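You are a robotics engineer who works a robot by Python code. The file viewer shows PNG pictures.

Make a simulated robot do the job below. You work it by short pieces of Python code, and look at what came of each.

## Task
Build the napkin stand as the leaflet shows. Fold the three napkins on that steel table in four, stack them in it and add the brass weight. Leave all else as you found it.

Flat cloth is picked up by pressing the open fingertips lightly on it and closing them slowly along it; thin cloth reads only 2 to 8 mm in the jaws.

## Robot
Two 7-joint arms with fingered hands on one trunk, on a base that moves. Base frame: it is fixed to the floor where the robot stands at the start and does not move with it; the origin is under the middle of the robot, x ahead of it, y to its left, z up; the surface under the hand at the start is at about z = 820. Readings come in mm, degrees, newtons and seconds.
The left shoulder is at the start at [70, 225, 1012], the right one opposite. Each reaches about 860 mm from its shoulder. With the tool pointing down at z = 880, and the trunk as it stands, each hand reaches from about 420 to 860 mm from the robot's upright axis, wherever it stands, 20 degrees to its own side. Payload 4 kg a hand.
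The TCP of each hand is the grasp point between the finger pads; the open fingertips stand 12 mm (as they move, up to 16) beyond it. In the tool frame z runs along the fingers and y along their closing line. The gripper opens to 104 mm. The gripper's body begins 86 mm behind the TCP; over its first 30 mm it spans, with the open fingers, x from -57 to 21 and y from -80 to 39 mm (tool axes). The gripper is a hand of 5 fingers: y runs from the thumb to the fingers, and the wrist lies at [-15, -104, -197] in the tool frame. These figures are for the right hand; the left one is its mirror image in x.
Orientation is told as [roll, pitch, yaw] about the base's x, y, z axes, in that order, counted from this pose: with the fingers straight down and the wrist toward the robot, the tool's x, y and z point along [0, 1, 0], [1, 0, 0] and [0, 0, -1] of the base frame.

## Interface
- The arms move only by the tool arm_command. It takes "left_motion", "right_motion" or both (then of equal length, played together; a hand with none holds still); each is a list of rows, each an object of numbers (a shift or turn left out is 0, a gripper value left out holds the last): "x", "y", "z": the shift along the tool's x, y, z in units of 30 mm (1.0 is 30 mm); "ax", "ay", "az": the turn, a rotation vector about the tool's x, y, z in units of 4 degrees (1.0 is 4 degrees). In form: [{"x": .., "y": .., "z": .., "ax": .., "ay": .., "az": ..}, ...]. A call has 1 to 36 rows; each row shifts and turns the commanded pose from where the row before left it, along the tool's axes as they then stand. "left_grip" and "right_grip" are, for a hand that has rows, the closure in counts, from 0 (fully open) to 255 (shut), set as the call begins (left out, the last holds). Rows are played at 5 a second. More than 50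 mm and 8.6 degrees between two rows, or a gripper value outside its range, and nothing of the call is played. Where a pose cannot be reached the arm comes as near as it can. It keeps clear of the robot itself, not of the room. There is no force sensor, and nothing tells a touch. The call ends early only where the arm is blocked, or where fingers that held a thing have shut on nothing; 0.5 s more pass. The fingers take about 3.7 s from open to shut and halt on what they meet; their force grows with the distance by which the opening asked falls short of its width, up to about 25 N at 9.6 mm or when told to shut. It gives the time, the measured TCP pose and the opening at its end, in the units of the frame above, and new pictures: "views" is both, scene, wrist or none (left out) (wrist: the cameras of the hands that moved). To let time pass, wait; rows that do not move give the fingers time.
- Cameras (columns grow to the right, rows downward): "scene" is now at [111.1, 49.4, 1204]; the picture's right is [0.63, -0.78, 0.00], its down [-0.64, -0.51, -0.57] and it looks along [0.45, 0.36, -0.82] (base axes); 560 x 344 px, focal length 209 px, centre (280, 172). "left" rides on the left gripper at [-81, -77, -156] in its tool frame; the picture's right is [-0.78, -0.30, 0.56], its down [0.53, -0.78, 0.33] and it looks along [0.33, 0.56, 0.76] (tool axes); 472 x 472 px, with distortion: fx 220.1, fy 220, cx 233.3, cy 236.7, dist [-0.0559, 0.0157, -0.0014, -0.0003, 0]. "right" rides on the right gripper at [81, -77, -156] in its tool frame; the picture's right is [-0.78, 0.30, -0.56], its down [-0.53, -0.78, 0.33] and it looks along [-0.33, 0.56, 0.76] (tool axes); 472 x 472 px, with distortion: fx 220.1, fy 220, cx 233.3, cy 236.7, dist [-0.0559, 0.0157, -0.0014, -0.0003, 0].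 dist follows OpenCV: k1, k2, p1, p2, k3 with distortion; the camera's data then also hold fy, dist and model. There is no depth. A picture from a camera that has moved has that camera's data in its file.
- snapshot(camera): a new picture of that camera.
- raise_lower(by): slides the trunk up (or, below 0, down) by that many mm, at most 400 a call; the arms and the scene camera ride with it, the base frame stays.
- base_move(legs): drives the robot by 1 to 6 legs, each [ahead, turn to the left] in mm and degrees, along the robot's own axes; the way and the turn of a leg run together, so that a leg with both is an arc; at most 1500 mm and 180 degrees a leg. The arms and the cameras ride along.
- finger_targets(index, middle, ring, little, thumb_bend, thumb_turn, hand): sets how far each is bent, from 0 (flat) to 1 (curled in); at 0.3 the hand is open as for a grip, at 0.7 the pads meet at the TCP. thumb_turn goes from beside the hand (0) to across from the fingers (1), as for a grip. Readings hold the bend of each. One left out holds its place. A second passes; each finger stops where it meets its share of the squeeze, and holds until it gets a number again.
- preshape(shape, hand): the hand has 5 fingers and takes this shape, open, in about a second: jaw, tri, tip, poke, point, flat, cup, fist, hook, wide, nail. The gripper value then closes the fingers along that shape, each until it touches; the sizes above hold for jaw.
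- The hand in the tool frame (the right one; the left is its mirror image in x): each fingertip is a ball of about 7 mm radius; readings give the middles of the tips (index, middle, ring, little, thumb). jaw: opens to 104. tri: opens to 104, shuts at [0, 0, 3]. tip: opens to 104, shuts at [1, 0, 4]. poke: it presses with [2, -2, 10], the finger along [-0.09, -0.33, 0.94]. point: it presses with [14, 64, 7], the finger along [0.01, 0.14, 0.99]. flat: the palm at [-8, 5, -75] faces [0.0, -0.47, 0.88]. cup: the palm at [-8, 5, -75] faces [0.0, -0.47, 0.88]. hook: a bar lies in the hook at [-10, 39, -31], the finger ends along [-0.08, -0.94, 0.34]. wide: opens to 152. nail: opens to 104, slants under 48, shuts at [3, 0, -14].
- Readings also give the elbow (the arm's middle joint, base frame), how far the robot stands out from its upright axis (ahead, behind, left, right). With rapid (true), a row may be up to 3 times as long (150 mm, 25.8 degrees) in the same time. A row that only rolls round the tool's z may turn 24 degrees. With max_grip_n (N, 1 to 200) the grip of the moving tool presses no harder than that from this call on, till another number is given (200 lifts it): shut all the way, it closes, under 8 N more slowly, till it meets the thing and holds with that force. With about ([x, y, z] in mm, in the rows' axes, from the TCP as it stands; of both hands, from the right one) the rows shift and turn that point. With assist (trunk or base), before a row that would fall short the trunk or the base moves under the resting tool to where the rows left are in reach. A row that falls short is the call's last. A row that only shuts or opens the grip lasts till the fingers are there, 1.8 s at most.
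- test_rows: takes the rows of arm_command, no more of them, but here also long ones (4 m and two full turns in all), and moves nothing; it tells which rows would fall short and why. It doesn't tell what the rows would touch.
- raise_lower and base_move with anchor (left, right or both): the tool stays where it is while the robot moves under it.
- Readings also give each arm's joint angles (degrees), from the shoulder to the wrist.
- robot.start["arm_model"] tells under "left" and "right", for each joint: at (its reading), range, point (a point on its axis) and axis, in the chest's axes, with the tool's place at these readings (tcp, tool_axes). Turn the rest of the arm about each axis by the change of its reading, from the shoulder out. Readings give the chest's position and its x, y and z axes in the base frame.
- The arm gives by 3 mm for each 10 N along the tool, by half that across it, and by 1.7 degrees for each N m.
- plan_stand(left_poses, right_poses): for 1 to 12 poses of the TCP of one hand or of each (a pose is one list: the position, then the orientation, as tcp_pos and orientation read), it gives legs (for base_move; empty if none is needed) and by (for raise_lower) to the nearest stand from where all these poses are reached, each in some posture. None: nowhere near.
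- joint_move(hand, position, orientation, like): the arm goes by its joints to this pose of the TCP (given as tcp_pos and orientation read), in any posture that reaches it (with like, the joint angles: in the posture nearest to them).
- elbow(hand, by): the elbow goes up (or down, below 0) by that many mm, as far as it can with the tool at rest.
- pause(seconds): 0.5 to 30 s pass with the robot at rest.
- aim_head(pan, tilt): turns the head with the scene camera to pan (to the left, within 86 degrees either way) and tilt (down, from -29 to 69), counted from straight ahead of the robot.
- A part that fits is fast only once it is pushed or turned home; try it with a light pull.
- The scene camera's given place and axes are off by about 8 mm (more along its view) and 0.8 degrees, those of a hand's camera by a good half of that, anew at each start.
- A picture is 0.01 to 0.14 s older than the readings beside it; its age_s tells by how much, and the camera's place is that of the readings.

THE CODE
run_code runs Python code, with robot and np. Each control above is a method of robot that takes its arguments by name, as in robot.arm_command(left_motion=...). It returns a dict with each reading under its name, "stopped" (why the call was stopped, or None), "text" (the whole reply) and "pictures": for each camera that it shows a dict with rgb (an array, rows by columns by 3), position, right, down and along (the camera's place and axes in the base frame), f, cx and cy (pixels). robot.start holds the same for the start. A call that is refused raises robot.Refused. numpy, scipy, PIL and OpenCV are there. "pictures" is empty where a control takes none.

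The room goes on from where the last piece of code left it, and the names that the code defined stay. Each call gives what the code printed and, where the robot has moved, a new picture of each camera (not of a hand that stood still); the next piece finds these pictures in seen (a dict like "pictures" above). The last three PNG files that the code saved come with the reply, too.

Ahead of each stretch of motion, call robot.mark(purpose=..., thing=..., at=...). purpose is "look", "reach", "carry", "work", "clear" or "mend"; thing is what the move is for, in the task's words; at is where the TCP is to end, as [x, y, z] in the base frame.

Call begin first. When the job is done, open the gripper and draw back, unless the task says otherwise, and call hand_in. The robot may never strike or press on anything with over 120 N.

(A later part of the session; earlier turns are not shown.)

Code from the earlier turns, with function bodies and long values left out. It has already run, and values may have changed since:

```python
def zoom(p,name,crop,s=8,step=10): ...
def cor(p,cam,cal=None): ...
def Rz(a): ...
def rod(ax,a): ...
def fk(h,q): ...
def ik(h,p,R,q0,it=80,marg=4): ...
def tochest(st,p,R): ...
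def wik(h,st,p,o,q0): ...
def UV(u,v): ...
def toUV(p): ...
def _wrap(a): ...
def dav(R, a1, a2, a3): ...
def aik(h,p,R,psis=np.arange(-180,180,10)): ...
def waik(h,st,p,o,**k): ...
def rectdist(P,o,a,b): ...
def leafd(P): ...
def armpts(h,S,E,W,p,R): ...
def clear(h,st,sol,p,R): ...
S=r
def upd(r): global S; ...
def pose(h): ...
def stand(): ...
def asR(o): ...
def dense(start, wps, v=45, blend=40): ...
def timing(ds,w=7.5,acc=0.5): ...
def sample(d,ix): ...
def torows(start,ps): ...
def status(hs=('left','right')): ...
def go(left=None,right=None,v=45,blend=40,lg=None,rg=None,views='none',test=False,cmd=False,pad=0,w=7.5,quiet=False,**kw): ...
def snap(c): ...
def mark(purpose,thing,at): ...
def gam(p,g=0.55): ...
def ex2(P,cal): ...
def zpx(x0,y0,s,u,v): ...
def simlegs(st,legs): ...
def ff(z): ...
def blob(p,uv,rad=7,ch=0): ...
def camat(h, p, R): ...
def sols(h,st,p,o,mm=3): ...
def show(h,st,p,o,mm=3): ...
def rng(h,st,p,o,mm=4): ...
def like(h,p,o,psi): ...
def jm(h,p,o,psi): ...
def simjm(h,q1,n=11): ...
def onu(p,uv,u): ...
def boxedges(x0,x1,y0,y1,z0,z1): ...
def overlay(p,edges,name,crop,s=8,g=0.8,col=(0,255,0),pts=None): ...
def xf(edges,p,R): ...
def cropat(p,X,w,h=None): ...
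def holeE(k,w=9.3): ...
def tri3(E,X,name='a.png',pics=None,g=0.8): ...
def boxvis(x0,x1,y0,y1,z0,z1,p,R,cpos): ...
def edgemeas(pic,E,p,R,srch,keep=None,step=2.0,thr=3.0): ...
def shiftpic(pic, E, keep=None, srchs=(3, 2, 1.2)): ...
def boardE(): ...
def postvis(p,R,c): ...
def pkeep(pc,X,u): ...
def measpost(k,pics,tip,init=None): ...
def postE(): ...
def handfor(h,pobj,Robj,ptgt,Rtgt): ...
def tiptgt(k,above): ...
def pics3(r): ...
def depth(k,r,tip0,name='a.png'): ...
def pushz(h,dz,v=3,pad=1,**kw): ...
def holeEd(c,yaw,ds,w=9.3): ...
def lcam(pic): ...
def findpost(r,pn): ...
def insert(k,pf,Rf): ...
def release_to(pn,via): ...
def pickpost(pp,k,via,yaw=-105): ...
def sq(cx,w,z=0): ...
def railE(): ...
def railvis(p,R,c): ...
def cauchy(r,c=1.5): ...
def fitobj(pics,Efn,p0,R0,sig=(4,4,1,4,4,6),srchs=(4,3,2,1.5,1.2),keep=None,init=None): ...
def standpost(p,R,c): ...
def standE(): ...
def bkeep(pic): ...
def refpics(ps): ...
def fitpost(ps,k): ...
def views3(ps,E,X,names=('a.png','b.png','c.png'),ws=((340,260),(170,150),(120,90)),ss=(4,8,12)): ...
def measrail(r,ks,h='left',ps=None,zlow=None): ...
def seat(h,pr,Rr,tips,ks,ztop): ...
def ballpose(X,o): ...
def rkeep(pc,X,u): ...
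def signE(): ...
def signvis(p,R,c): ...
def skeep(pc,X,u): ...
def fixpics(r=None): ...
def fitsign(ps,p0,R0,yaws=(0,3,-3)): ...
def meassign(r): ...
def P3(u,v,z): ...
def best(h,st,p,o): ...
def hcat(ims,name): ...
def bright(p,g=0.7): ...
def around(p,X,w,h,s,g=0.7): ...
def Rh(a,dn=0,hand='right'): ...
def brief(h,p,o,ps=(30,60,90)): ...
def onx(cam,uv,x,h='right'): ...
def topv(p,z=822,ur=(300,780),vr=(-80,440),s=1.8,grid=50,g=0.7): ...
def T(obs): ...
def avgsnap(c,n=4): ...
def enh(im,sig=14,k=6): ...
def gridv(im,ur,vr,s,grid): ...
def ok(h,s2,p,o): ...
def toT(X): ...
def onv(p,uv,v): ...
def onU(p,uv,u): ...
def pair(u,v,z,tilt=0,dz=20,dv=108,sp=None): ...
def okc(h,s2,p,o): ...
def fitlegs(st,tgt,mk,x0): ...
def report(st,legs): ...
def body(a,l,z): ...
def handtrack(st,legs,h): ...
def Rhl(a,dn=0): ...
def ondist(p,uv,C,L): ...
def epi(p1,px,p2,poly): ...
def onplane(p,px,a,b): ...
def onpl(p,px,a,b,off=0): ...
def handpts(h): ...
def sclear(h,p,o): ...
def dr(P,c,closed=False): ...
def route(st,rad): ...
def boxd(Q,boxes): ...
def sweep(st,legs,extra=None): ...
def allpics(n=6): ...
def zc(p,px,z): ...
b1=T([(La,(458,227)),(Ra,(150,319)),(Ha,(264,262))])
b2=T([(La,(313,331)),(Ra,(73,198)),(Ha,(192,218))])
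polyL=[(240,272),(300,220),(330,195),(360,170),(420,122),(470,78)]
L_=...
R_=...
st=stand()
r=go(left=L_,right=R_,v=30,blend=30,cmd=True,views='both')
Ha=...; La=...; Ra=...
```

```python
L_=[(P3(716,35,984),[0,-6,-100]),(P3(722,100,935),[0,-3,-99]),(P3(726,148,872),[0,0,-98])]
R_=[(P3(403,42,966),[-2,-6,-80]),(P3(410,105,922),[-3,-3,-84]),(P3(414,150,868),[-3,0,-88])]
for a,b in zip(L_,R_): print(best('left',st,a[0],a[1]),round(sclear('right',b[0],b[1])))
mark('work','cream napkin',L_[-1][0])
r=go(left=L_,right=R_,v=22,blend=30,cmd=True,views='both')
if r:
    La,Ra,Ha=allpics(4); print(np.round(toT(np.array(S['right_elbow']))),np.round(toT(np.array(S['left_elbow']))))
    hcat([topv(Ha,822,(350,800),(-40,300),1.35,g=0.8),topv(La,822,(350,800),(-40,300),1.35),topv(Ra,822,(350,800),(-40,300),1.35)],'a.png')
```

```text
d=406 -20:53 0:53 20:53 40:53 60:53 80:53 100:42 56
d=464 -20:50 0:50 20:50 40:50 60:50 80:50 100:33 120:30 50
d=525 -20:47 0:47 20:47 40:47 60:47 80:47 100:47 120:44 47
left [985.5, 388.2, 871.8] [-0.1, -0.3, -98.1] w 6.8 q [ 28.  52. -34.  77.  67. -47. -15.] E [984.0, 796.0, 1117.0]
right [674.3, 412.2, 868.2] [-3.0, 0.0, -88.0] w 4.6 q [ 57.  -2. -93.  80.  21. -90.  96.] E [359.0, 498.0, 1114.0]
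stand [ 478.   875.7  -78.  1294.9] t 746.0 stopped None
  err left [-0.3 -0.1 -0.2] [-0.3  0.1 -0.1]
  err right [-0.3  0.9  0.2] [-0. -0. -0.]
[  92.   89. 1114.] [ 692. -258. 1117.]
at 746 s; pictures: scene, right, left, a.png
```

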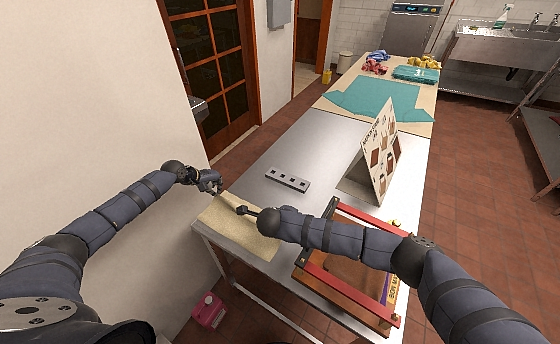

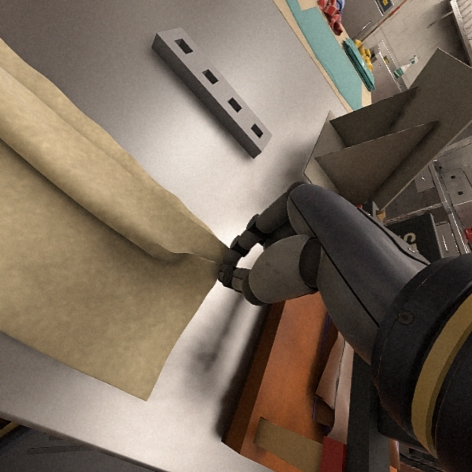

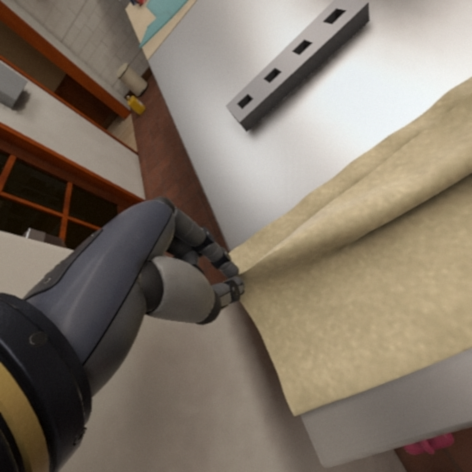

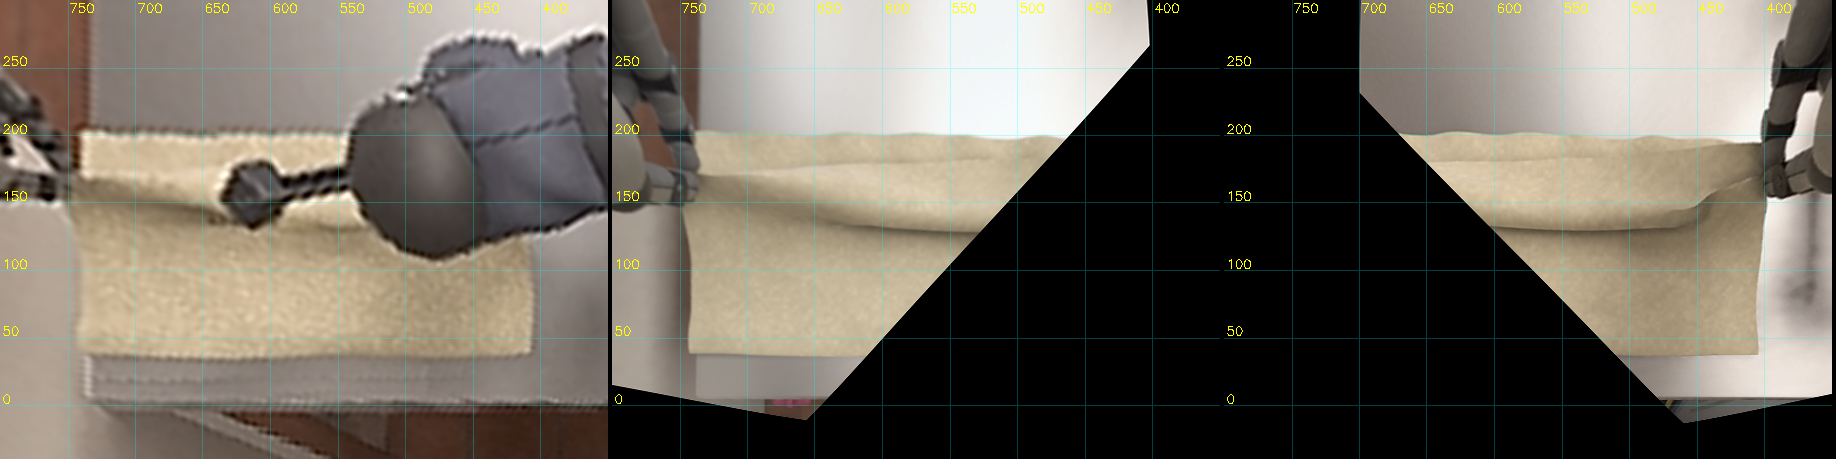

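```python
L_=[(P3(726,164,850),[0,3,-98]),(P3(726,170,838),[0,5,-98],7)]
R_=[(P3(414,160,849),[-3,3,-88]),(P3(414,164,838),[-3,5,-88],7)]
r=go(left=L_,right=R_,v=11,blend=8,cmd=True,views='both')
if r:
    La,Ra,Ha=allpics(4)
    hcat([topv(Ha,823,(350,800),(-40,300),1.35,g=0.8),topv(La,823,(350,800),(-40,300),1.35),topv(Ra,823,(350,800),(-40,300),1.35)],'a.png')
```

```text
left [984.1, 366.9, 838.3] [0.2, 4.9, -98.1] w 6.8 q [ 35.  45. -38.  65.  64. -50. -18.] E [962.0, 752.1, 1104.0]
right [672.2, 398.0, 838.3] [-3.2, 4.9, -88.0] w 4.6 q [ 55.  -2. -91.  72.  24. -83.  91.] E [361.0, 503.0, 1107.0]
stand [ 477.8  875.5  -78.  1294.9] t 747.8 stopped None
  err left [0.1 0.6 0.3] [-0.1 -0.2 -0.1]
  err right [-1.3  0.7  0.3] [-0.1  0.2  0. ]
at 748 s; pictures: scene, right, left, a.png
```

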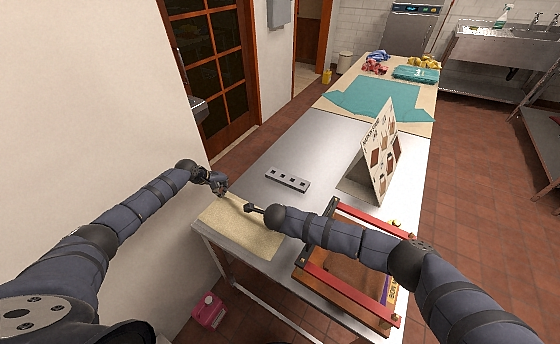

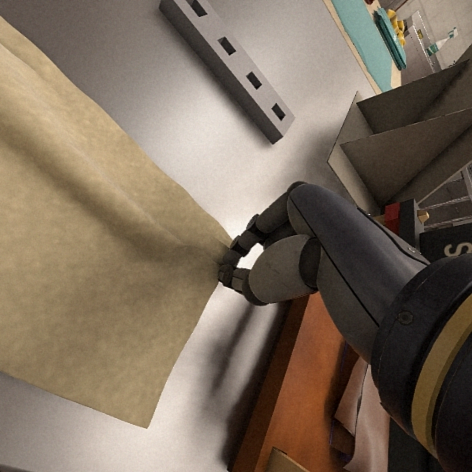

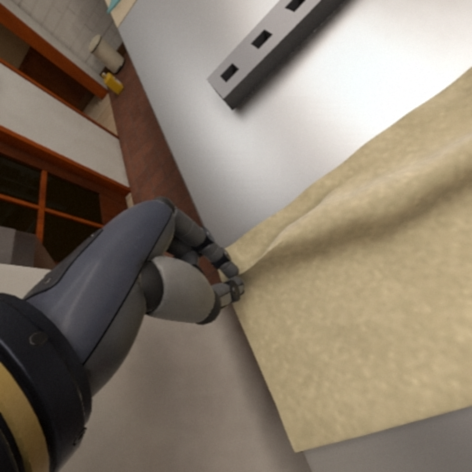

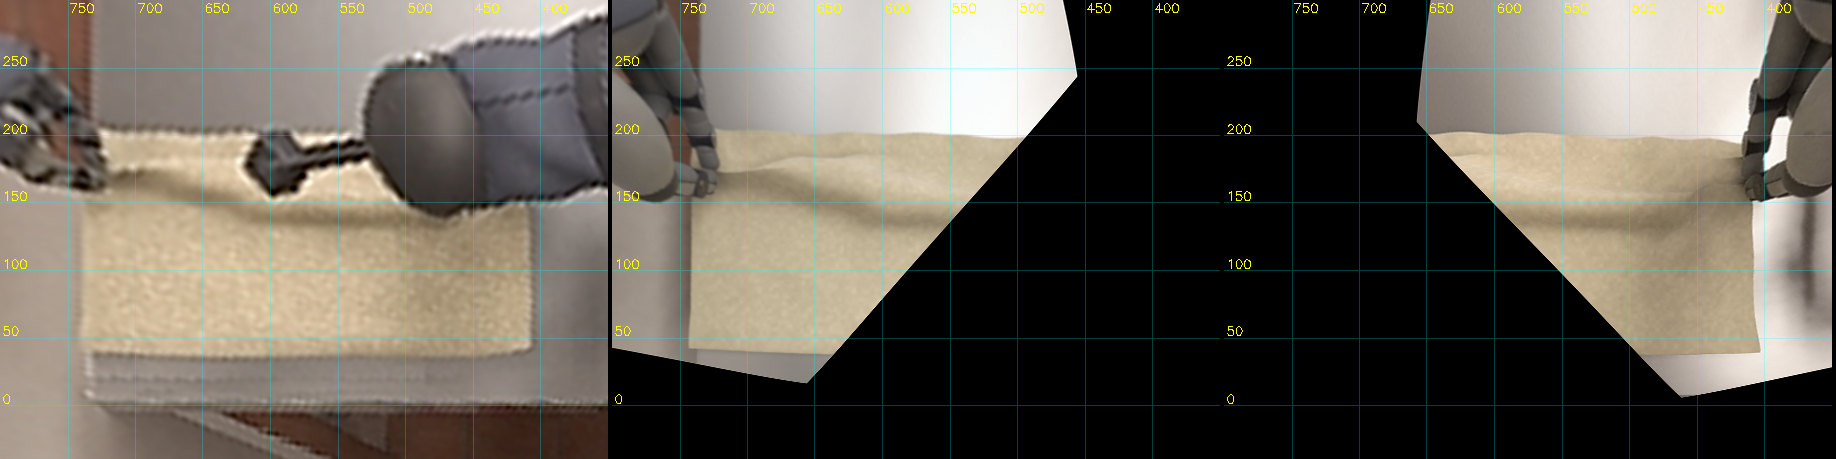

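```python
L_=[(P3(726,171,838),[0,5,-98],0.4),(P3(726,203,839),[0,2,-98],9),(P3(718,210,895),[0,0,-108],22),(P3(650,205,945),[0,-2,-150]),(P3(581,172,900),[0,0,-184.6])]
R_=[(P3(414,165,838),[-3,5,-88],0.4),(P3(414,197,839),[-3,2,-88],9),(P3(425,190,895),[-3,0,-80],22),(P3(500,95,945),[-2,-2,-38]),(P3(581,64,900),[0,0,-4.6])]
st=stand(); print([round(sclear('right',b[0],b[1])) for b in R_],[best('left',st,a[0],a[1])[:14] for a in L_],best('left',st,P3(581,172,832),[0,0,-184.6])[:30],best('right',st,P3(581,64,832),[0,0,-4.6]))
t=go(left=L_,right=R_,v=40,blend=18,cmd=True,test=True)
```

```text
[46, 46, 62, 132, 162] ['d=562 -20:47 0', 'd=579 -20:47 0', 'd=567 -20:39 0', 'd=580 -20:45 0', 'd=586 10:110 3'] d=612 -20:110 0:110 20:110 40: d=610 NONE
rows 20 TEST: every row is in reach
left fingertips at the last pose, as now bent (base frame): [[832.0, 378.0, 897.0], [840.0, 368.0, 958.0], [842.0, 351.0, 965.0], [841.0, 339.0, 970.0], [846.0, 377.0, 898.0]]
right fingertips at the last pose, as now bent (base frame): [[855.0, 486.0, 897.0], [845.0, 476.0, 959.0], [840.0, 460.0, 966.0], [838.0, 448.0, 970.0], [840.0, 486.0, 898.0]]
at 748 s; pictures: scene
```

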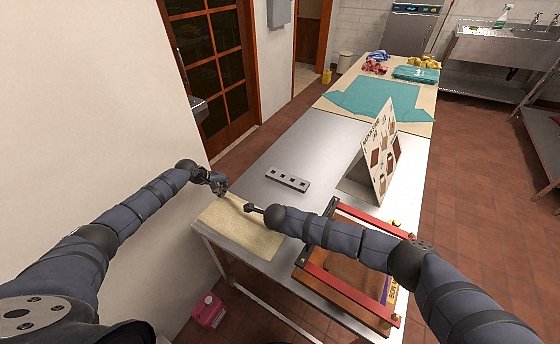

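```python
t=go(left=L_[2:]+[(P3(581,172,832),[0,0,-184.6])],right=R_[2:]+[(P3(581,64,832),[0,0,-4.6])],v=48,blend=18,cmd=True,test=True)
out,d=waik('right',st,P3(581,64,832),[0,0,-4.6]); print([(x[0],x[1].round().astype(int).tolist(),round(x[2]),round(x[3][2])) for x in out][:14])
for legs in ([[0,5]],[[0,9]],[[0,14]]):
    e=simlegs(st,legs)[-1]; s2=[e[0],e[1],e[2],st[3]]
    print(legs,best('right',s2,P3(581,64,832),[0,0,-4.6]),'|',best('left',s2,P3(581,172,832),[0,0,-184.6]))
print([ (j['range']) for j in robot.start['arm_model']['right']['joints']] if 'joints' in robot.start['arm_model']['right'] else robot.start['arm_model']['right'].keys())
```

```text
rows 16 TEST: right hand would fall short: row 16 (row 16: the arm would meet the robot's body; short by 24.0 mm and 0.0 degrees; the last pose is in reach with the trunk moved by -50.0 mm; with assist the robot looks for a place from which the rows are in reach)
left fingertips at the last pose, as now bent (base frame): [[832.0, 378.0, 829.0], [840.0, 368.0, 890.0], [842.0, 351.0, 897.0], [841.0, 339.0, 902.0], [846.0, 377.0, 830.0]]
right fingertips at the last pose, as now bent (base frame): [[855.0, 486.0, 829.0], [844.0, 477.0, 891.0], [840.0, 460.0, 898.0], [838.0, 448.0, 902.0], [840.0, 486.0, 830.0
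[(np.int64(40), [45, -22, -70, 43, -134, 46, 163], 1, 1089), (np.int64(40), [45, -22, -70, 43, 46, -46, -17], 1, 1089), (np.int64(50), [49, -21, -78, 43, -127, 43, 167], 2, 1100), (np.int64(50), [49, -21, -78, 43, 53, -43, -14], 2, 1100), (np.int64(60), [53, -20, -86, 43, -120, 40, 170], 2, 1113), (np.int64(60), [53, -20, -86, 43, 60, -40, -10], 3, 1113), (np.int64(70), [57, -20, -94, 43, 67, -37, -8], 3, 1127), (np.int64(80), [60, -21, -102, 43, 74, -33, -5], 2, 1142), (np.int64(90), [64, -22, -110, 43, 82, -29, -4], 1, 1157)]
[[0, 5]] d=593 20 40 60 80 100 | d=628 -20:110 0:110 20:110 40:110 60:110 80:110 100:110 120:110
[[0, 9]] d=580 10 30 50 70 90 110 130 | d=642 NONE
[[0, 14]] d=563 0 20 40 60 80 100 120 | d=660 NONE
dict_keys(['at', 'range', 'point', 'axis', 'slides', 'tcp', 'tool_axes'])
at 748 s; pictures: scene
```

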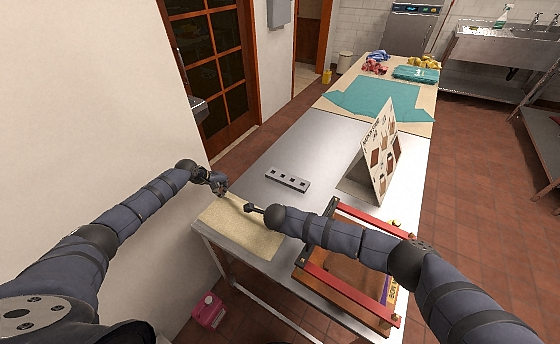

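```python
st=stand(); c0=np.array([st[0],st[1],0])
def pre(p,a=-4.5): return c0+Rz(a)@(np.array(p)-c0)
L_[3]=(P3(635,215,945),[0,-2,-152]); R_[3]=(P3(480,115,945),[-2,-2,-42])
L_[4]=(pre(P3(581,172,900)),[0,0,-189.1]); R_[4]=(pre(P3(581,64,900)),[0,0,-9.1])
mark('clear','cream napkin',L_[2][0])
r=go(left=L_[:3],right=R_[:3],v=40,blend=10,cmd=True,lg=205,rg=205,quiet=True,views='wrist')
Lm=cor(r['pictures']['left'],'left'); Rm_=cor(r['pictures']['right'],'right')
mark('reach','cream napkin',P3(581,64,832))
r=go(left=L_[3:],right=R_[3:],v=40,blend=40,cmd=True,lg=85,rg=85)
r=upd(robot.base_move(legs=[[0,4.5]])); status(); print(np.round(toT(pose('left')[0])),np.round(toT(pose('right')[0])))
La,Ra,Ha=allpics(4)
hcat([topv(Ha,823,(350,800),(-40,300),1.35,g=0.8),topv(La,823,(350,800),(-40,300),1.35),topv(Ra,823,(350,800),(-40,300),1.35)],'a.png')
hcat([topv(Lm,823,(350,800),(-40,300),2),topv(Rm_,823,(350,800),(-40,300),2)],'b.png')
```

```text
left [798.9, 349.3, 900.3] [0.2, -0.2, 171.0] w 68.6 q [ 54.  24. -46.  48.  85. -93. -99.] E [886.0, 628.0, 1128.0]
right [815.8, 456.4, 900.3] [0.1, -0.2, -9.2] w 70.2 q [ 66. -10. -94.  63.  62. -43.  10.] E [407.0, 490.0, 1161.0]
stand [ 477.6  875.5  -78.  1294.8] t 753.9 stopped None
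  err left [-0.1  0.2  0.3] [-0.2  0.2  0.1]
  err right [-0.3  0.6  0.3] [ 0.1 -0.2 -0.1]
left [838.1, 375.6, 900.4] [0.2, -0.2, 175.3] w 68.6 q [ 54.  24. -46.  48.  85. -93. -99.] E [904.0, 659.9, 1128.0]
right [846.3, 483.1, 900.1] [0.0, 0.0, -4.8] w 70.2 q [ 66. -10. -94.  63.  62. -43.  10.] E [437.0, 486.0, 1161.0]
stand [ 477.6  875.4  -73.6 1294.8] t 755.3 stopped None
[580. 172. 900.] [579.  65. 900.]
at 755 s; pictures: scene, right, left, a.png, b.png
```

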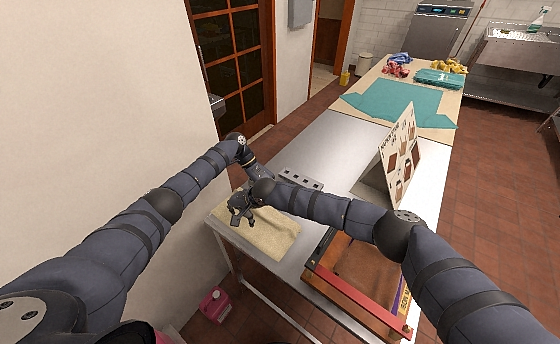

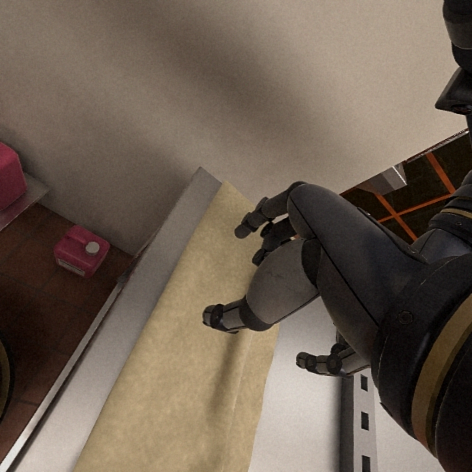

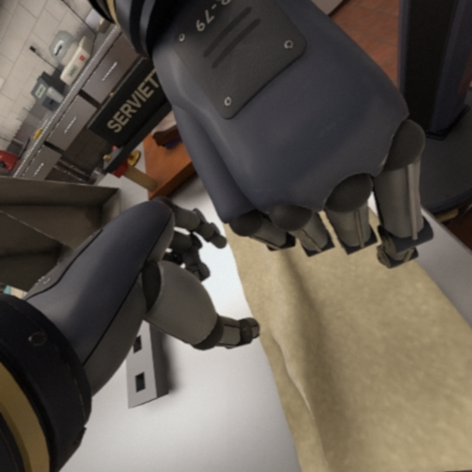

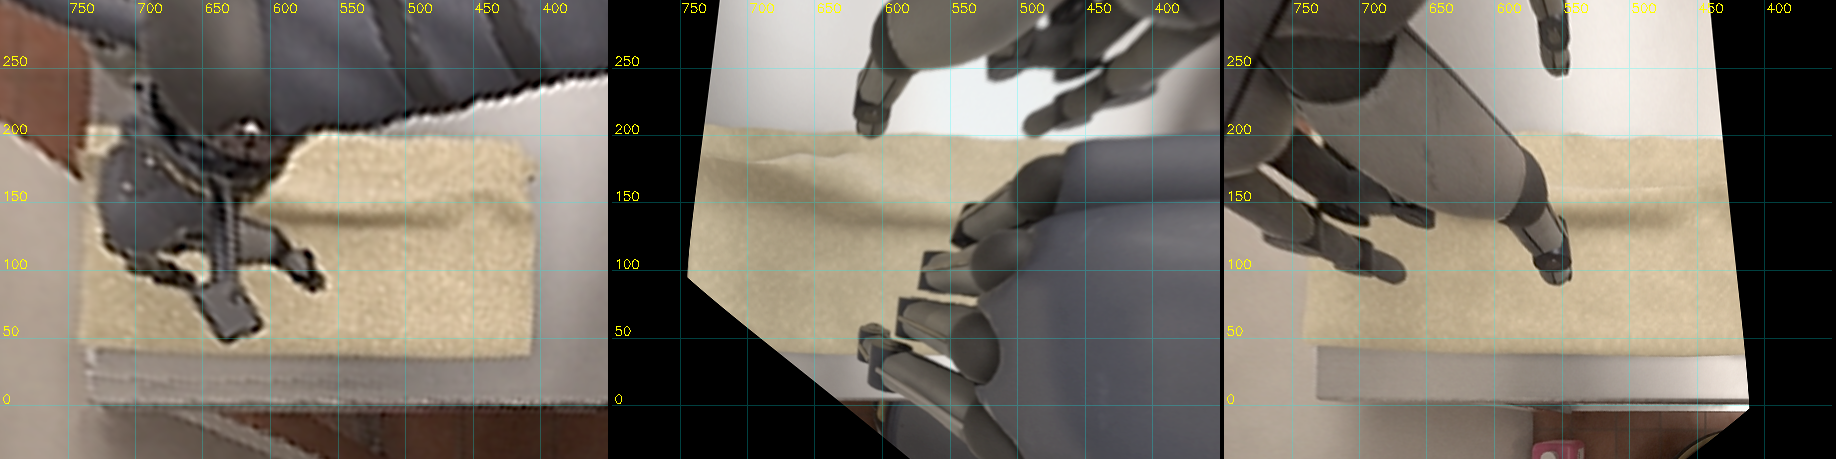

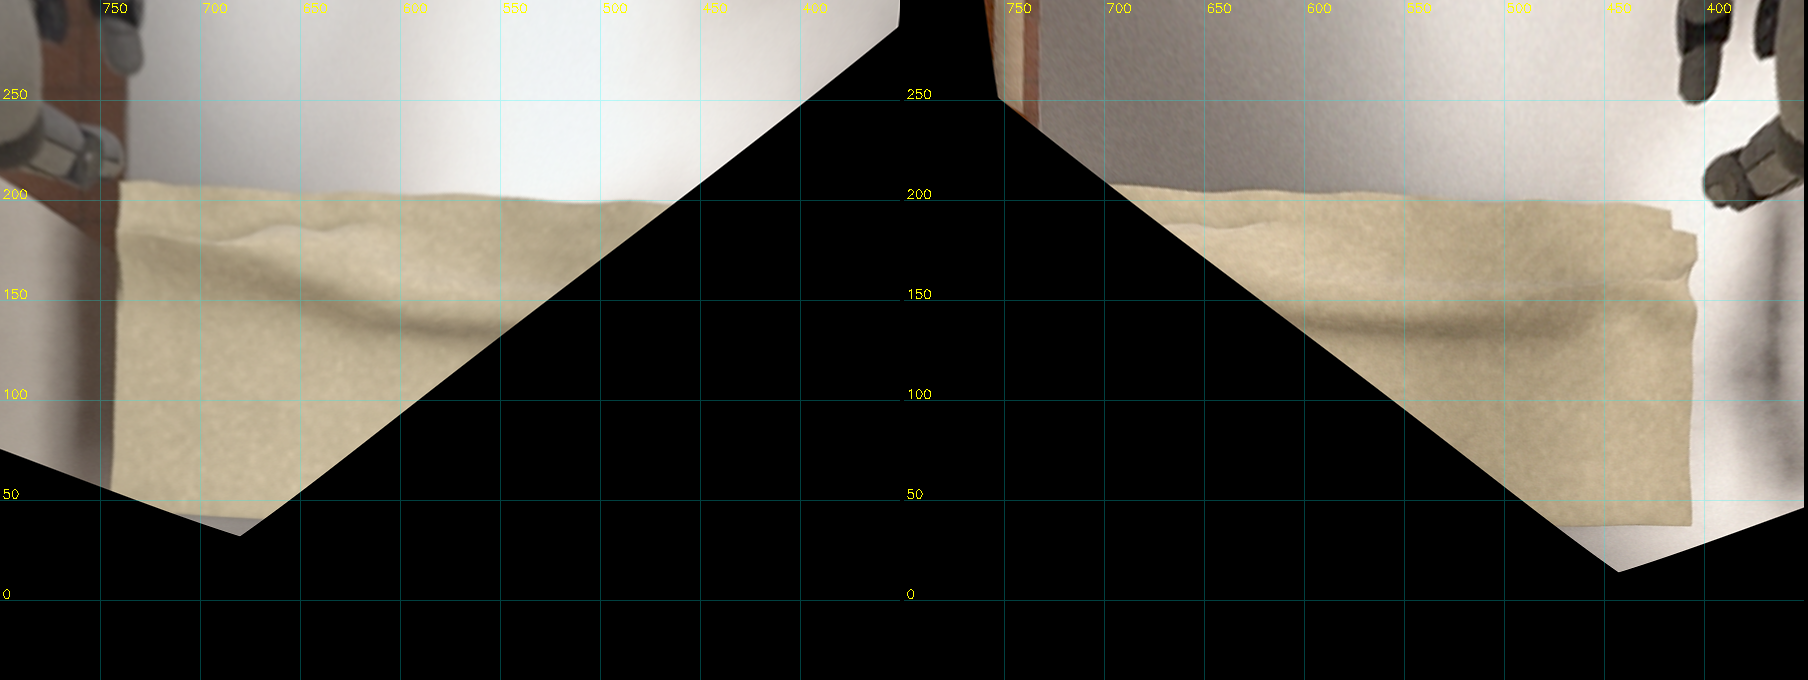

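```python
La_=(P3(581,170,832.2),[0,-0.8,-185.6]); Ra_=(P3(582,64,832.3),[0,-0.4,-5.6])
mark('reach','cream napkin',Ra_[0])
r=go(left=[(P3(581,167,850),La_[1]),La_+(7,)],right=[(P3(582,64,850),Ra_[1]),Ra_+(7,)],v=26,blend=5)
if r:
    mark('work','cream napkin',Ra_[0])
    r=upd(robot.arm_command(left_motion=[{'x':0}]*9,right_motion=[{'x':0}]*9,left_grip=255,right_grip=255,max_grip_n=14,views='both')); status()
    La,Ra,Ha=allpics(6)
    hcat([topv(Ha,823,(380,780),(-20,280),1.55,g=0.8),topv(La,823,(380,780),(-20,280),1.55),topv(Ra,823,(380,780),(-20,280),1.55)],'a.png')
    hcat([zoom(bright(Ra,0.6),None,(170,220,350,370),5,10),zoom(bright(La,0.6),None,(170,190,350,340),5,10)],'b.png')
```

```text
left [839.8, 378.1, 833.4] [0.1, -0.8, 174.6] w 68.6 q [  54.   18.  -47.   31.   84.  -88. -112.] E [873.0, 641.0, 1121.0]
right [849.3, 484.4, 832.5] [0.0, -0.6, -5.8] w 70.2 q [ 57. -13. -92.  51.  59. -37.   3.] E [447.0, 519.0, 1120.0]
stand [ 477.4  876.1  -73.6 1294.4] t 757.0 stopped None
  err left [0.3 0.1 1.2] [-0.1  0.   0.2]
  err right [0.3 0.9 0.2] [-0.  -0.2 -0.2]
left [840.1, 378.2, 834.0] [0.1, -0.8, 174.6] w 0.0 q [  54.   18.  -47.   31.   84.  -88. -112.] E [874.0, 641.0, 1121.0]
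right [849.1, 484.4, 833.3] [0.0, -0.5, -5.8] w 0.0 q [ 57. -13. -92.  52.  59. -37.   3.] E [447.0, 518.0, 1120.0]
stand [ 477.3  876.3  -73.6 1294.4] t 761.9 stopped None
at 762 s; pictures: scene, right, left, a.png, b.png
```

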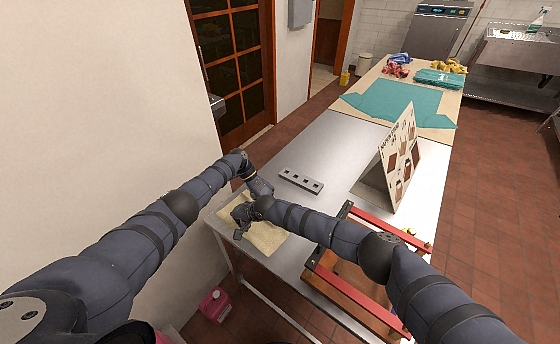

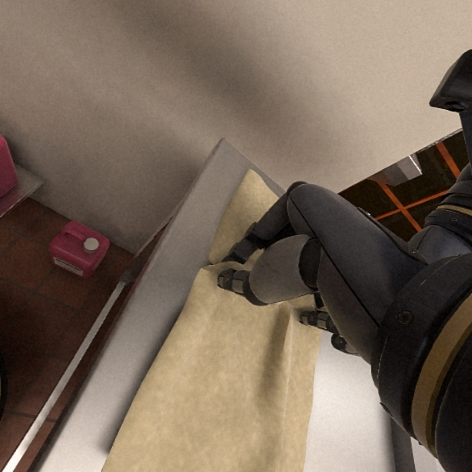

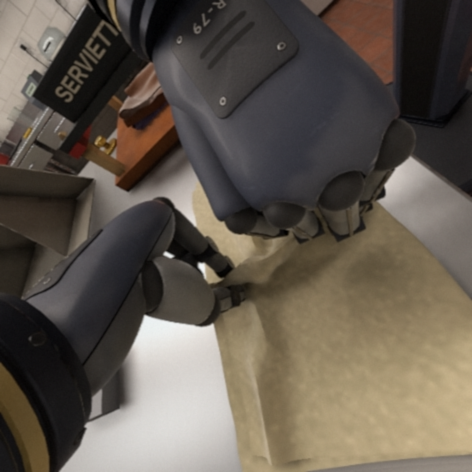

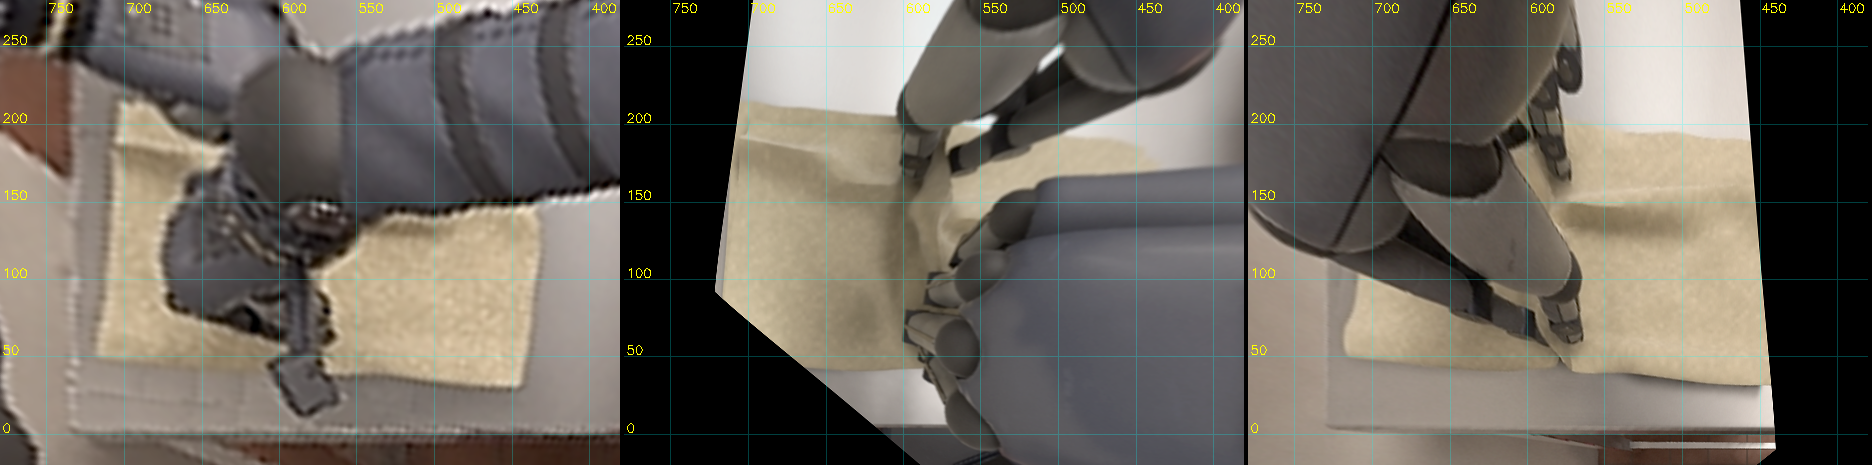

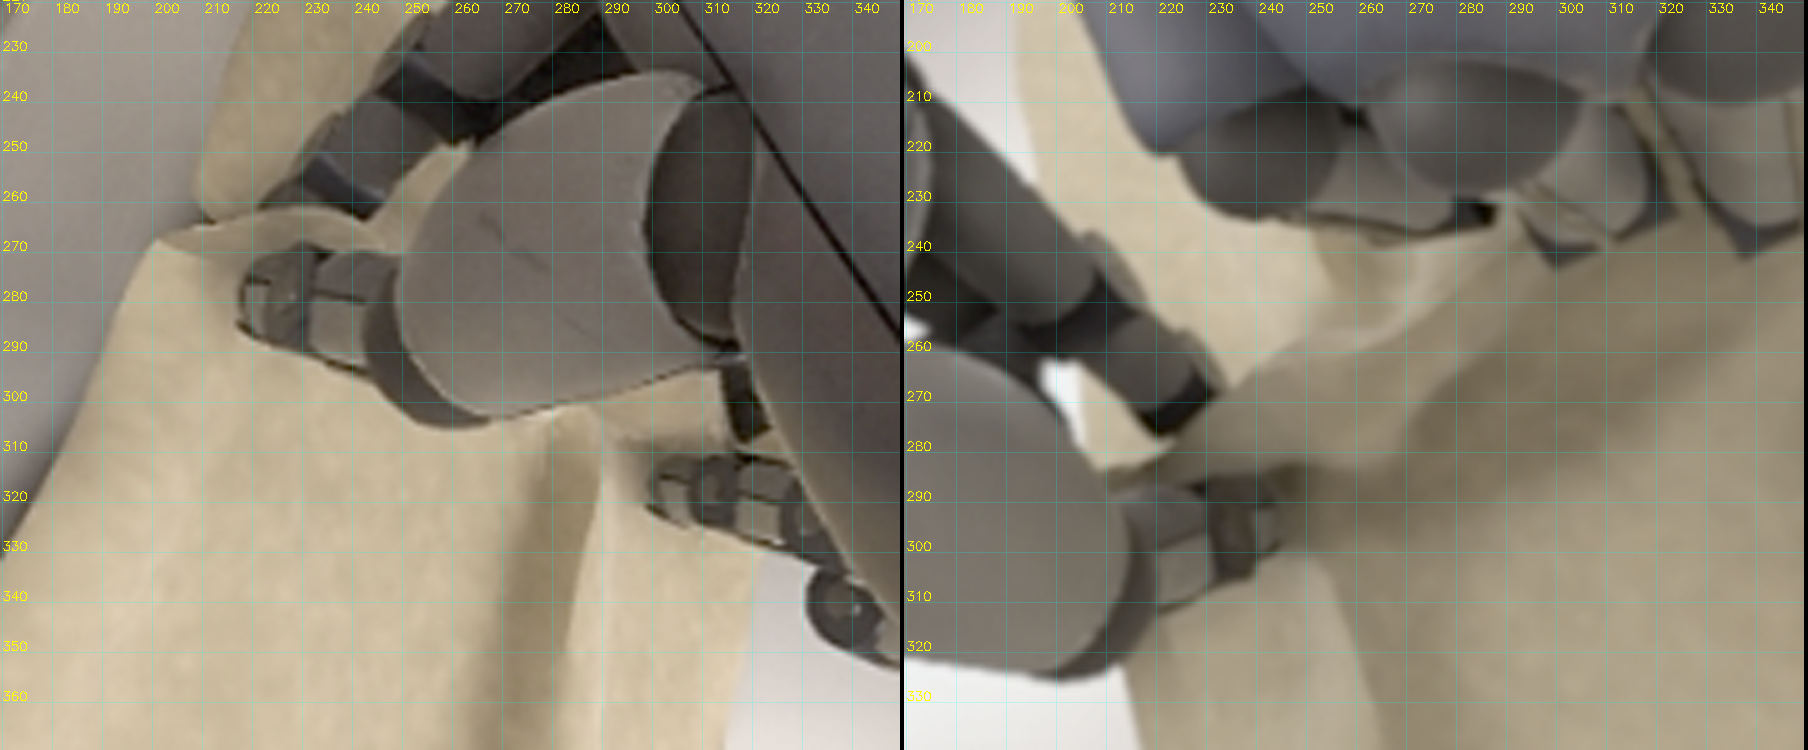

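```python
o=[0,3,-185.6]
mark('mend','cream napkin',P3(581,170,832))
r=go(left=[(P3(580,170,839),o,3),(P3(574.5,170,839),o,2),(P3(574.5,170,831.8),o,4)],blend=1,cmd=True,lg=182)
r=go(left=[(P3(581,170,831.8),o,1.4)],cmd=True,lg=255,max_grip_n=14,pad=2,views='both')
La,Ra,Ha=allpics(4)
hcat([topv(Ha,823,(380,780),(-20,280),1.55,g=0.8),topv(La,823,(380,780),(-20,280),1.55),topv(Ra,823,(380,780),(-20,280),1.55)],'a.png')
```

```text
left [832.3, 378.9, 834.7] [0.1, 3.0, 174.6] w 29.4 q [  52.   20.  -48.   40.   81.  -86. -106.] E [880.0, 653.0, 1112.0]
stand [ 477.1  876.5  -73.6 1294.4] t 763.7 stopped None
  err left [-0.7  0.4  2.9] [-0.1  0.   0.2]
left [837.9, 377.9, 833.7] [0.1, 3.1, 174.6] w 0.0 q [  53.   20.  -48.   38.   81.  -87. -107.] E [879.0, 650.0, 1115.0]
stand [ 477.1  876.3  -73.6 1294.4] t 766.9 stopped None
  err left [-1.6 -0.1  1.9] [-0.1 -0.1  0.2]
at 767 s; pictures: scene, left, a.png
```

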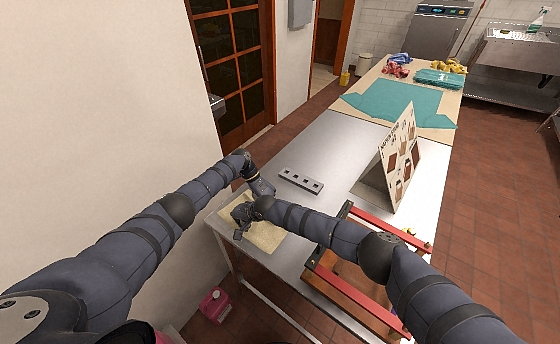

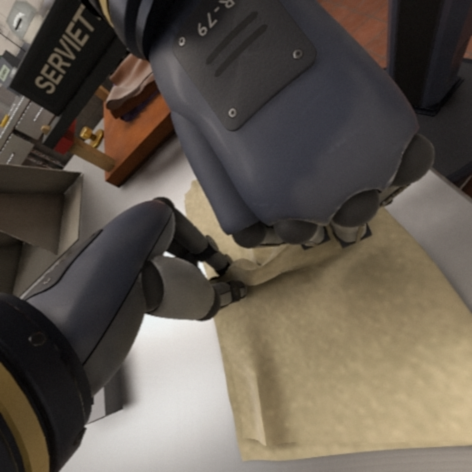

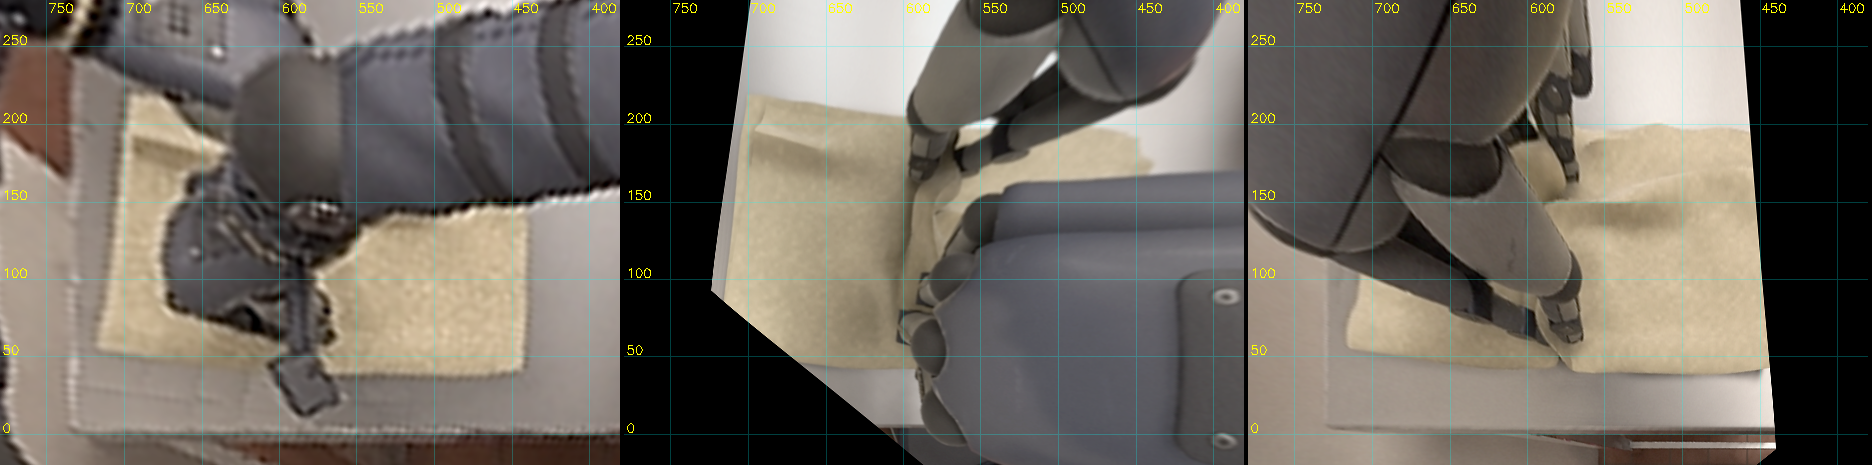

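```python
mark('work','cream napkin',P3(570,70,1000))
r=go(left=[(P3(581,170,860),[0,1,-185],12),(P3(578,171,935),[0,0,-184.6],20)],right=[(P3(582,64,860),[0,0,-5],12),(P3(579,65,935),[0,0,-4.6],20)],v=20,blend=10,cmd=True,views='both')
La,Ra,Ha=allpics(3)
hcat([zoom(bright(Ra,0.6),None,(120,200,340,420),4,20),zoom(bright(La,0.6),None,(180,180,440,420),3.5,20)],'a.png')
```

```text
left [836.5, 377.2, 935.6] [0.0, 0.2, 175.5] w 0.0 q [ 55.  26. -43.  54.  85. -96. -94.] E [912.0, 664.0, 1133.0]
right [846.6, 483.0, 935.8] [0.0, 0.0, -4.8] w 0.0 q [ 66.  -9. -88.  67.  60. -49.  10.] E [432.0, 481.0, 1165.0]
stand [ 477.8  875.5  -73.6 1295.6] t 768.9 stopped None
  err left [0.1 0.  0.6] [-0.  -0.2  0.1]
  err right [0.7 0.2 0.8] [ 0.   0.  -0.2]
at 769 s; pictures: scene, right, left, a.png
```

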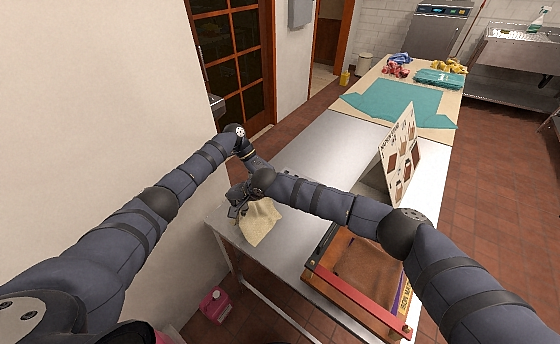

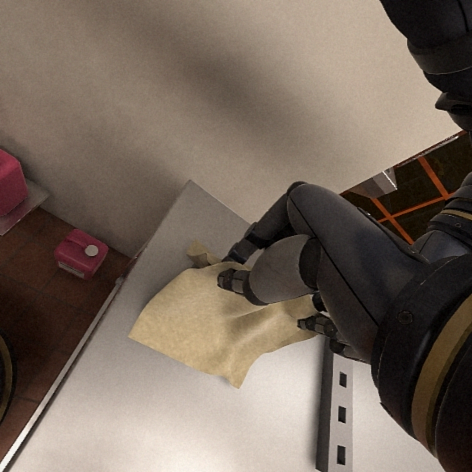

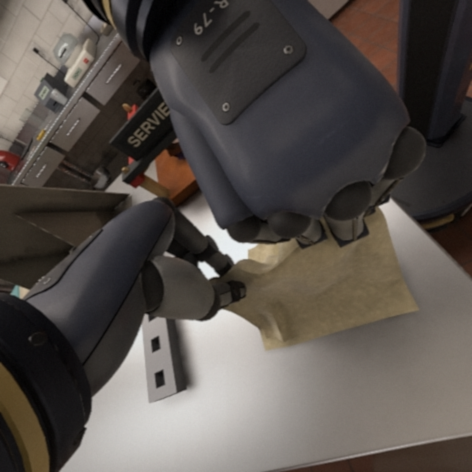

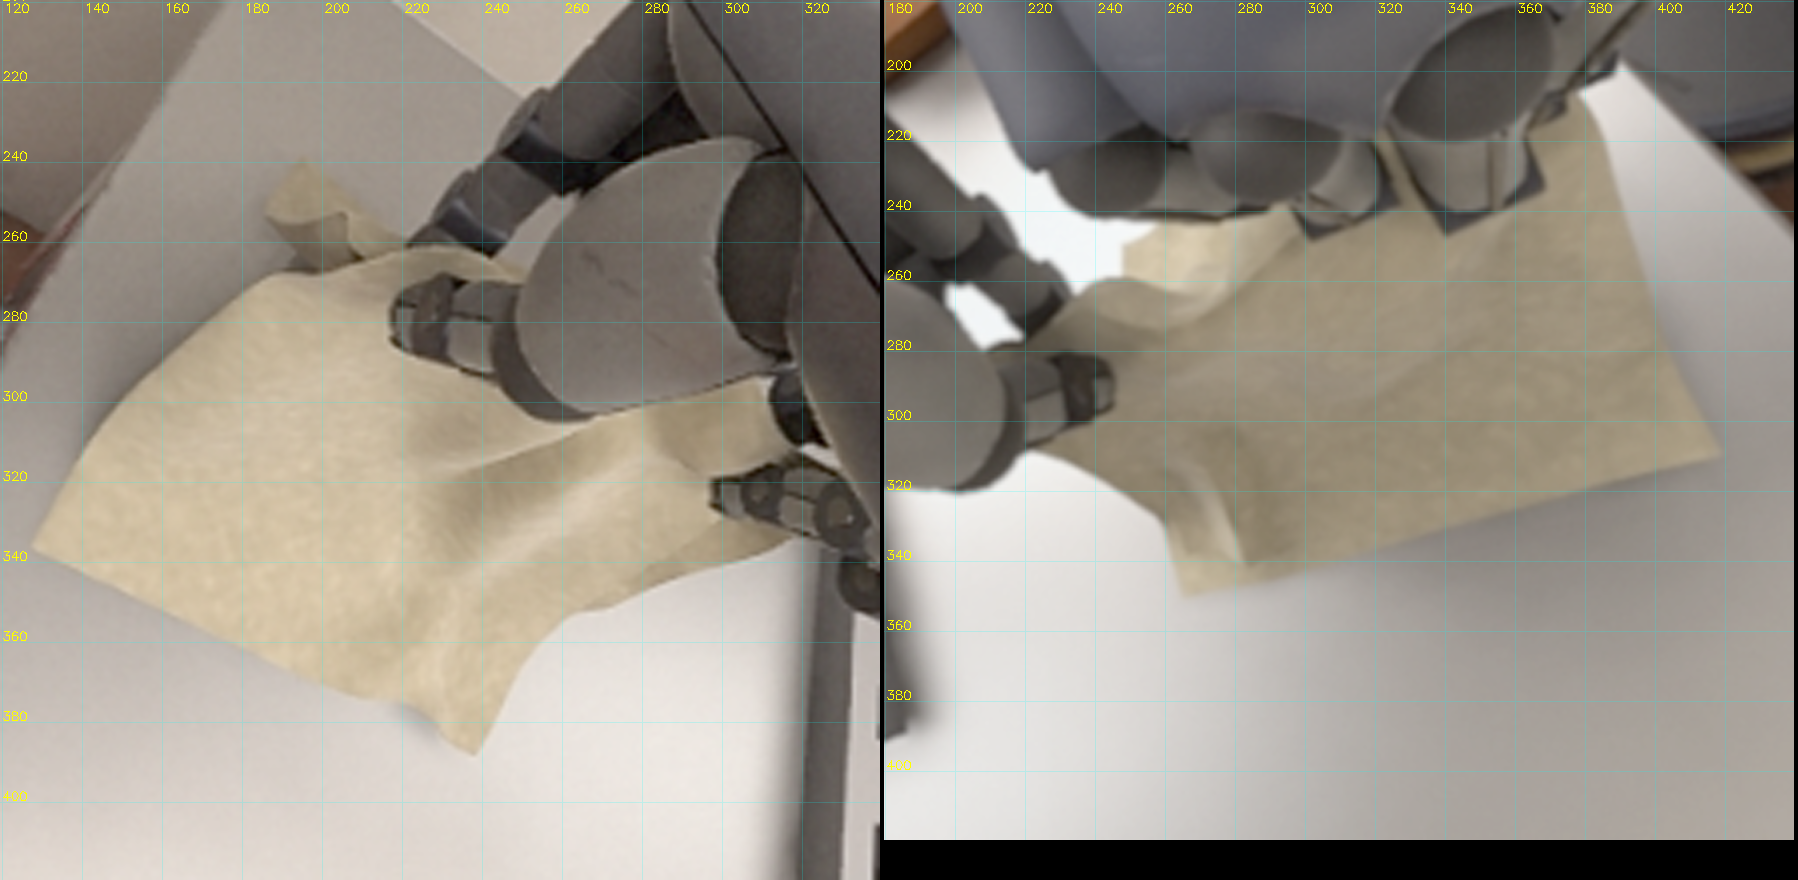

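```python
a,b=pair(540,125,1165,0,0,106)
mark('carry','cream napkin',P3(260,108,1165))
r=go(left=[(P3(575,172,1010),[0,0,-184.6]),a],right=[(P3(576,66,1010),[0,0,-4.6]),b],v=34,blend=40,cmd=True)
if r:
    st=stand(); l3=[[0,round(-87-st[2],1)]]; pr=pose('right')[0]; sweep(st,l3,{'cloth':(pr-[0,0,140],20)}); print(l3)
```

```text
left [797.0, 373.6, 1165.8] [-0.1, 0.2, 175.6] w 0.0 q [  78.   30.  -52.   66.  104. -105.  -70.] E [938.0, 635.0, 1245.0]
right [808.9, 479.4, 1165.9] [0.0, 0.0, -4.8] w 0.0 q [ 95.  -1. -84.  83.  84. -61.  17.] E [397.0, 437.0, 1325.0]
stand [ 477.6  875.4  -73.6 1294.9] t 771.1 stopped None
  err left [-1.   0.3  0.8] [ 0.1 -0.2  0.2]
  err right [0.4 0.6 0.9] [ 0.   0.  -0.2]
left elbow stand 334 leaflet 502 fridge 1609 wall 119
left fore stand 349 leaflet 405 fridge 1572 wall 133
left wrist stand 371 leaflet 335 fridge 1526 wall 136
left tcp stand 161 leaflet 205 fridge 1439 wall 249
right elbow stand 314 leaflet 361 fridge 1044 wall 643
right fore stand 302 leaflet 367 fridge 1203 wall 496
right wrist stand 318 leaflet 366 fridge 1353 wall 340
right tcp stand 177 leaflet 305 fridge 1467 wall 246
cloth stand 125 leaflet 330 fridge 1497 wall 276
[[0, np.float64(-13.4)]]
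at 771 s; pictures: scene, right, left
```

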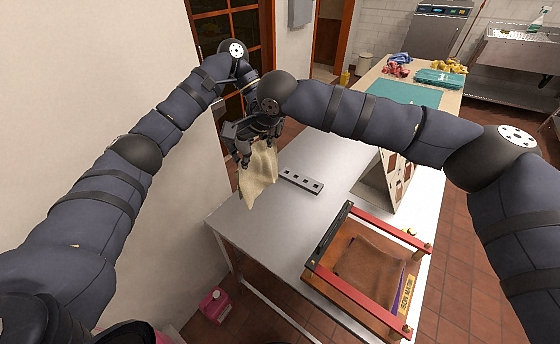

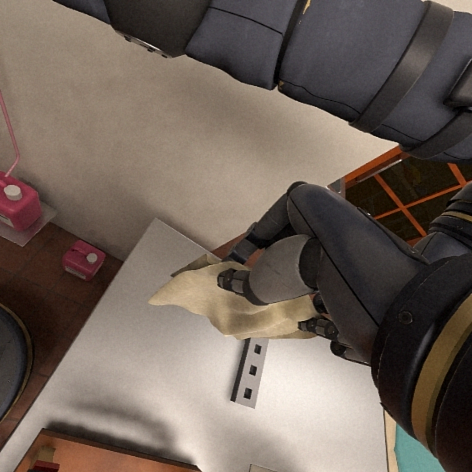

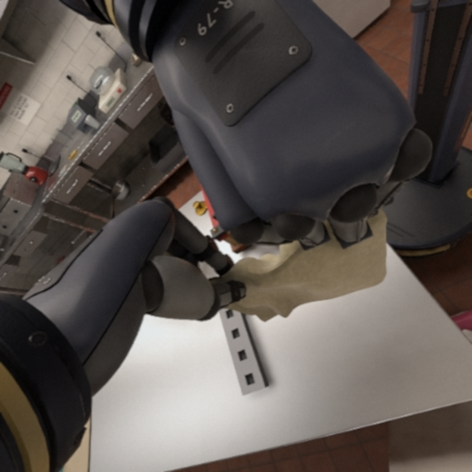

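```python
r=upd(robot.base_move(legs=l3)); status()
La,Ra,Ha=allpics(6)
hcat([zoom(bright(Ha,0.7),None,(215,120,305,230),7,10),topv(Ha,866,(0,350),(-20,330),2.2)],'a.png')
hcat([zoom(bright(Ra,0.6),None,(120,220,340,380),4,10),zoom(bright(La,0.6),None,(200,190,420,350),4,10)],'b.png')
st=stand()
for q in [pair(252,162,1030,0,0,106),pair(182,162,936,10,0,106),pair(113,162,889,20,0,106)]:
    brief('left',q[0][0],q[0][1],(30,50,70,90,110))
print(best('right',st,*pair(113,162,889,20,0,106)[1]))
```

```text
left [671.4, 312.6, 1165.2] [-0.1, 0.1, 162.2] w 0.0 q [  78.   30.  -52.   66.  104. -105.  -70.] E [870.0, 535.0, 1245.0]
right [706.8, 412.8, 1165.3] [0.0, 0.0, -18.2] w 0.0 q [ 95.  -1. -84.  83.  84. -61.  17.] E [297.0, 467.0, 1324.0]
stand [ 476.9  875.3  -87.  1294.9] t 774.2 stopped None
left d 495 30 q[47, 9, -33, 86, 67, -98, -49] Ez1084 | 50 q[56, 19, -51, 86, 81, -85, -45] Ez1129 | 70 q[69, 26, -71, 86, 95, -71, -44] Ez1190 | 90 q[83, 28, -92, 86, 111, -57, -48] Ez1259 | 110 q[98, 25, -114, 86, 131, -45, -57] Ez1328
left d 534 30 q[45, -1, -44, 75, 51, -90, -49] Ez1070 | 50 q[54, 6, -61, 75, 67, -80, -43] Ez1108 | 70 q[65, 10, -79, 75, 81, -68, -39] Ez1159 | 90 q[77, 11, -97, 75, 97, -55, -39] Ez1218 | 110 q[88, 8, -115, 75, 116, -43, -44] Ez1276
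left d 586 30 q[48, -15, -51, 55, 41, -85, -47] Ez1092 | 50 q[56, -10, -68, 55, 58, -78, -41] Ez1119 | 70 q[64, -8, -84, 55, 74, -69, -37] Ez1156 | 90 q[73, -8, -101, 55, 91, -60, -35] Ez1199 | 110 q[82, -11, -117, 55, 110, -50, -38] Ez1241
d=411 -10 10 30 50 70 90 110
at 777 s; pictures: scene, right, left, a.png, b.png
```

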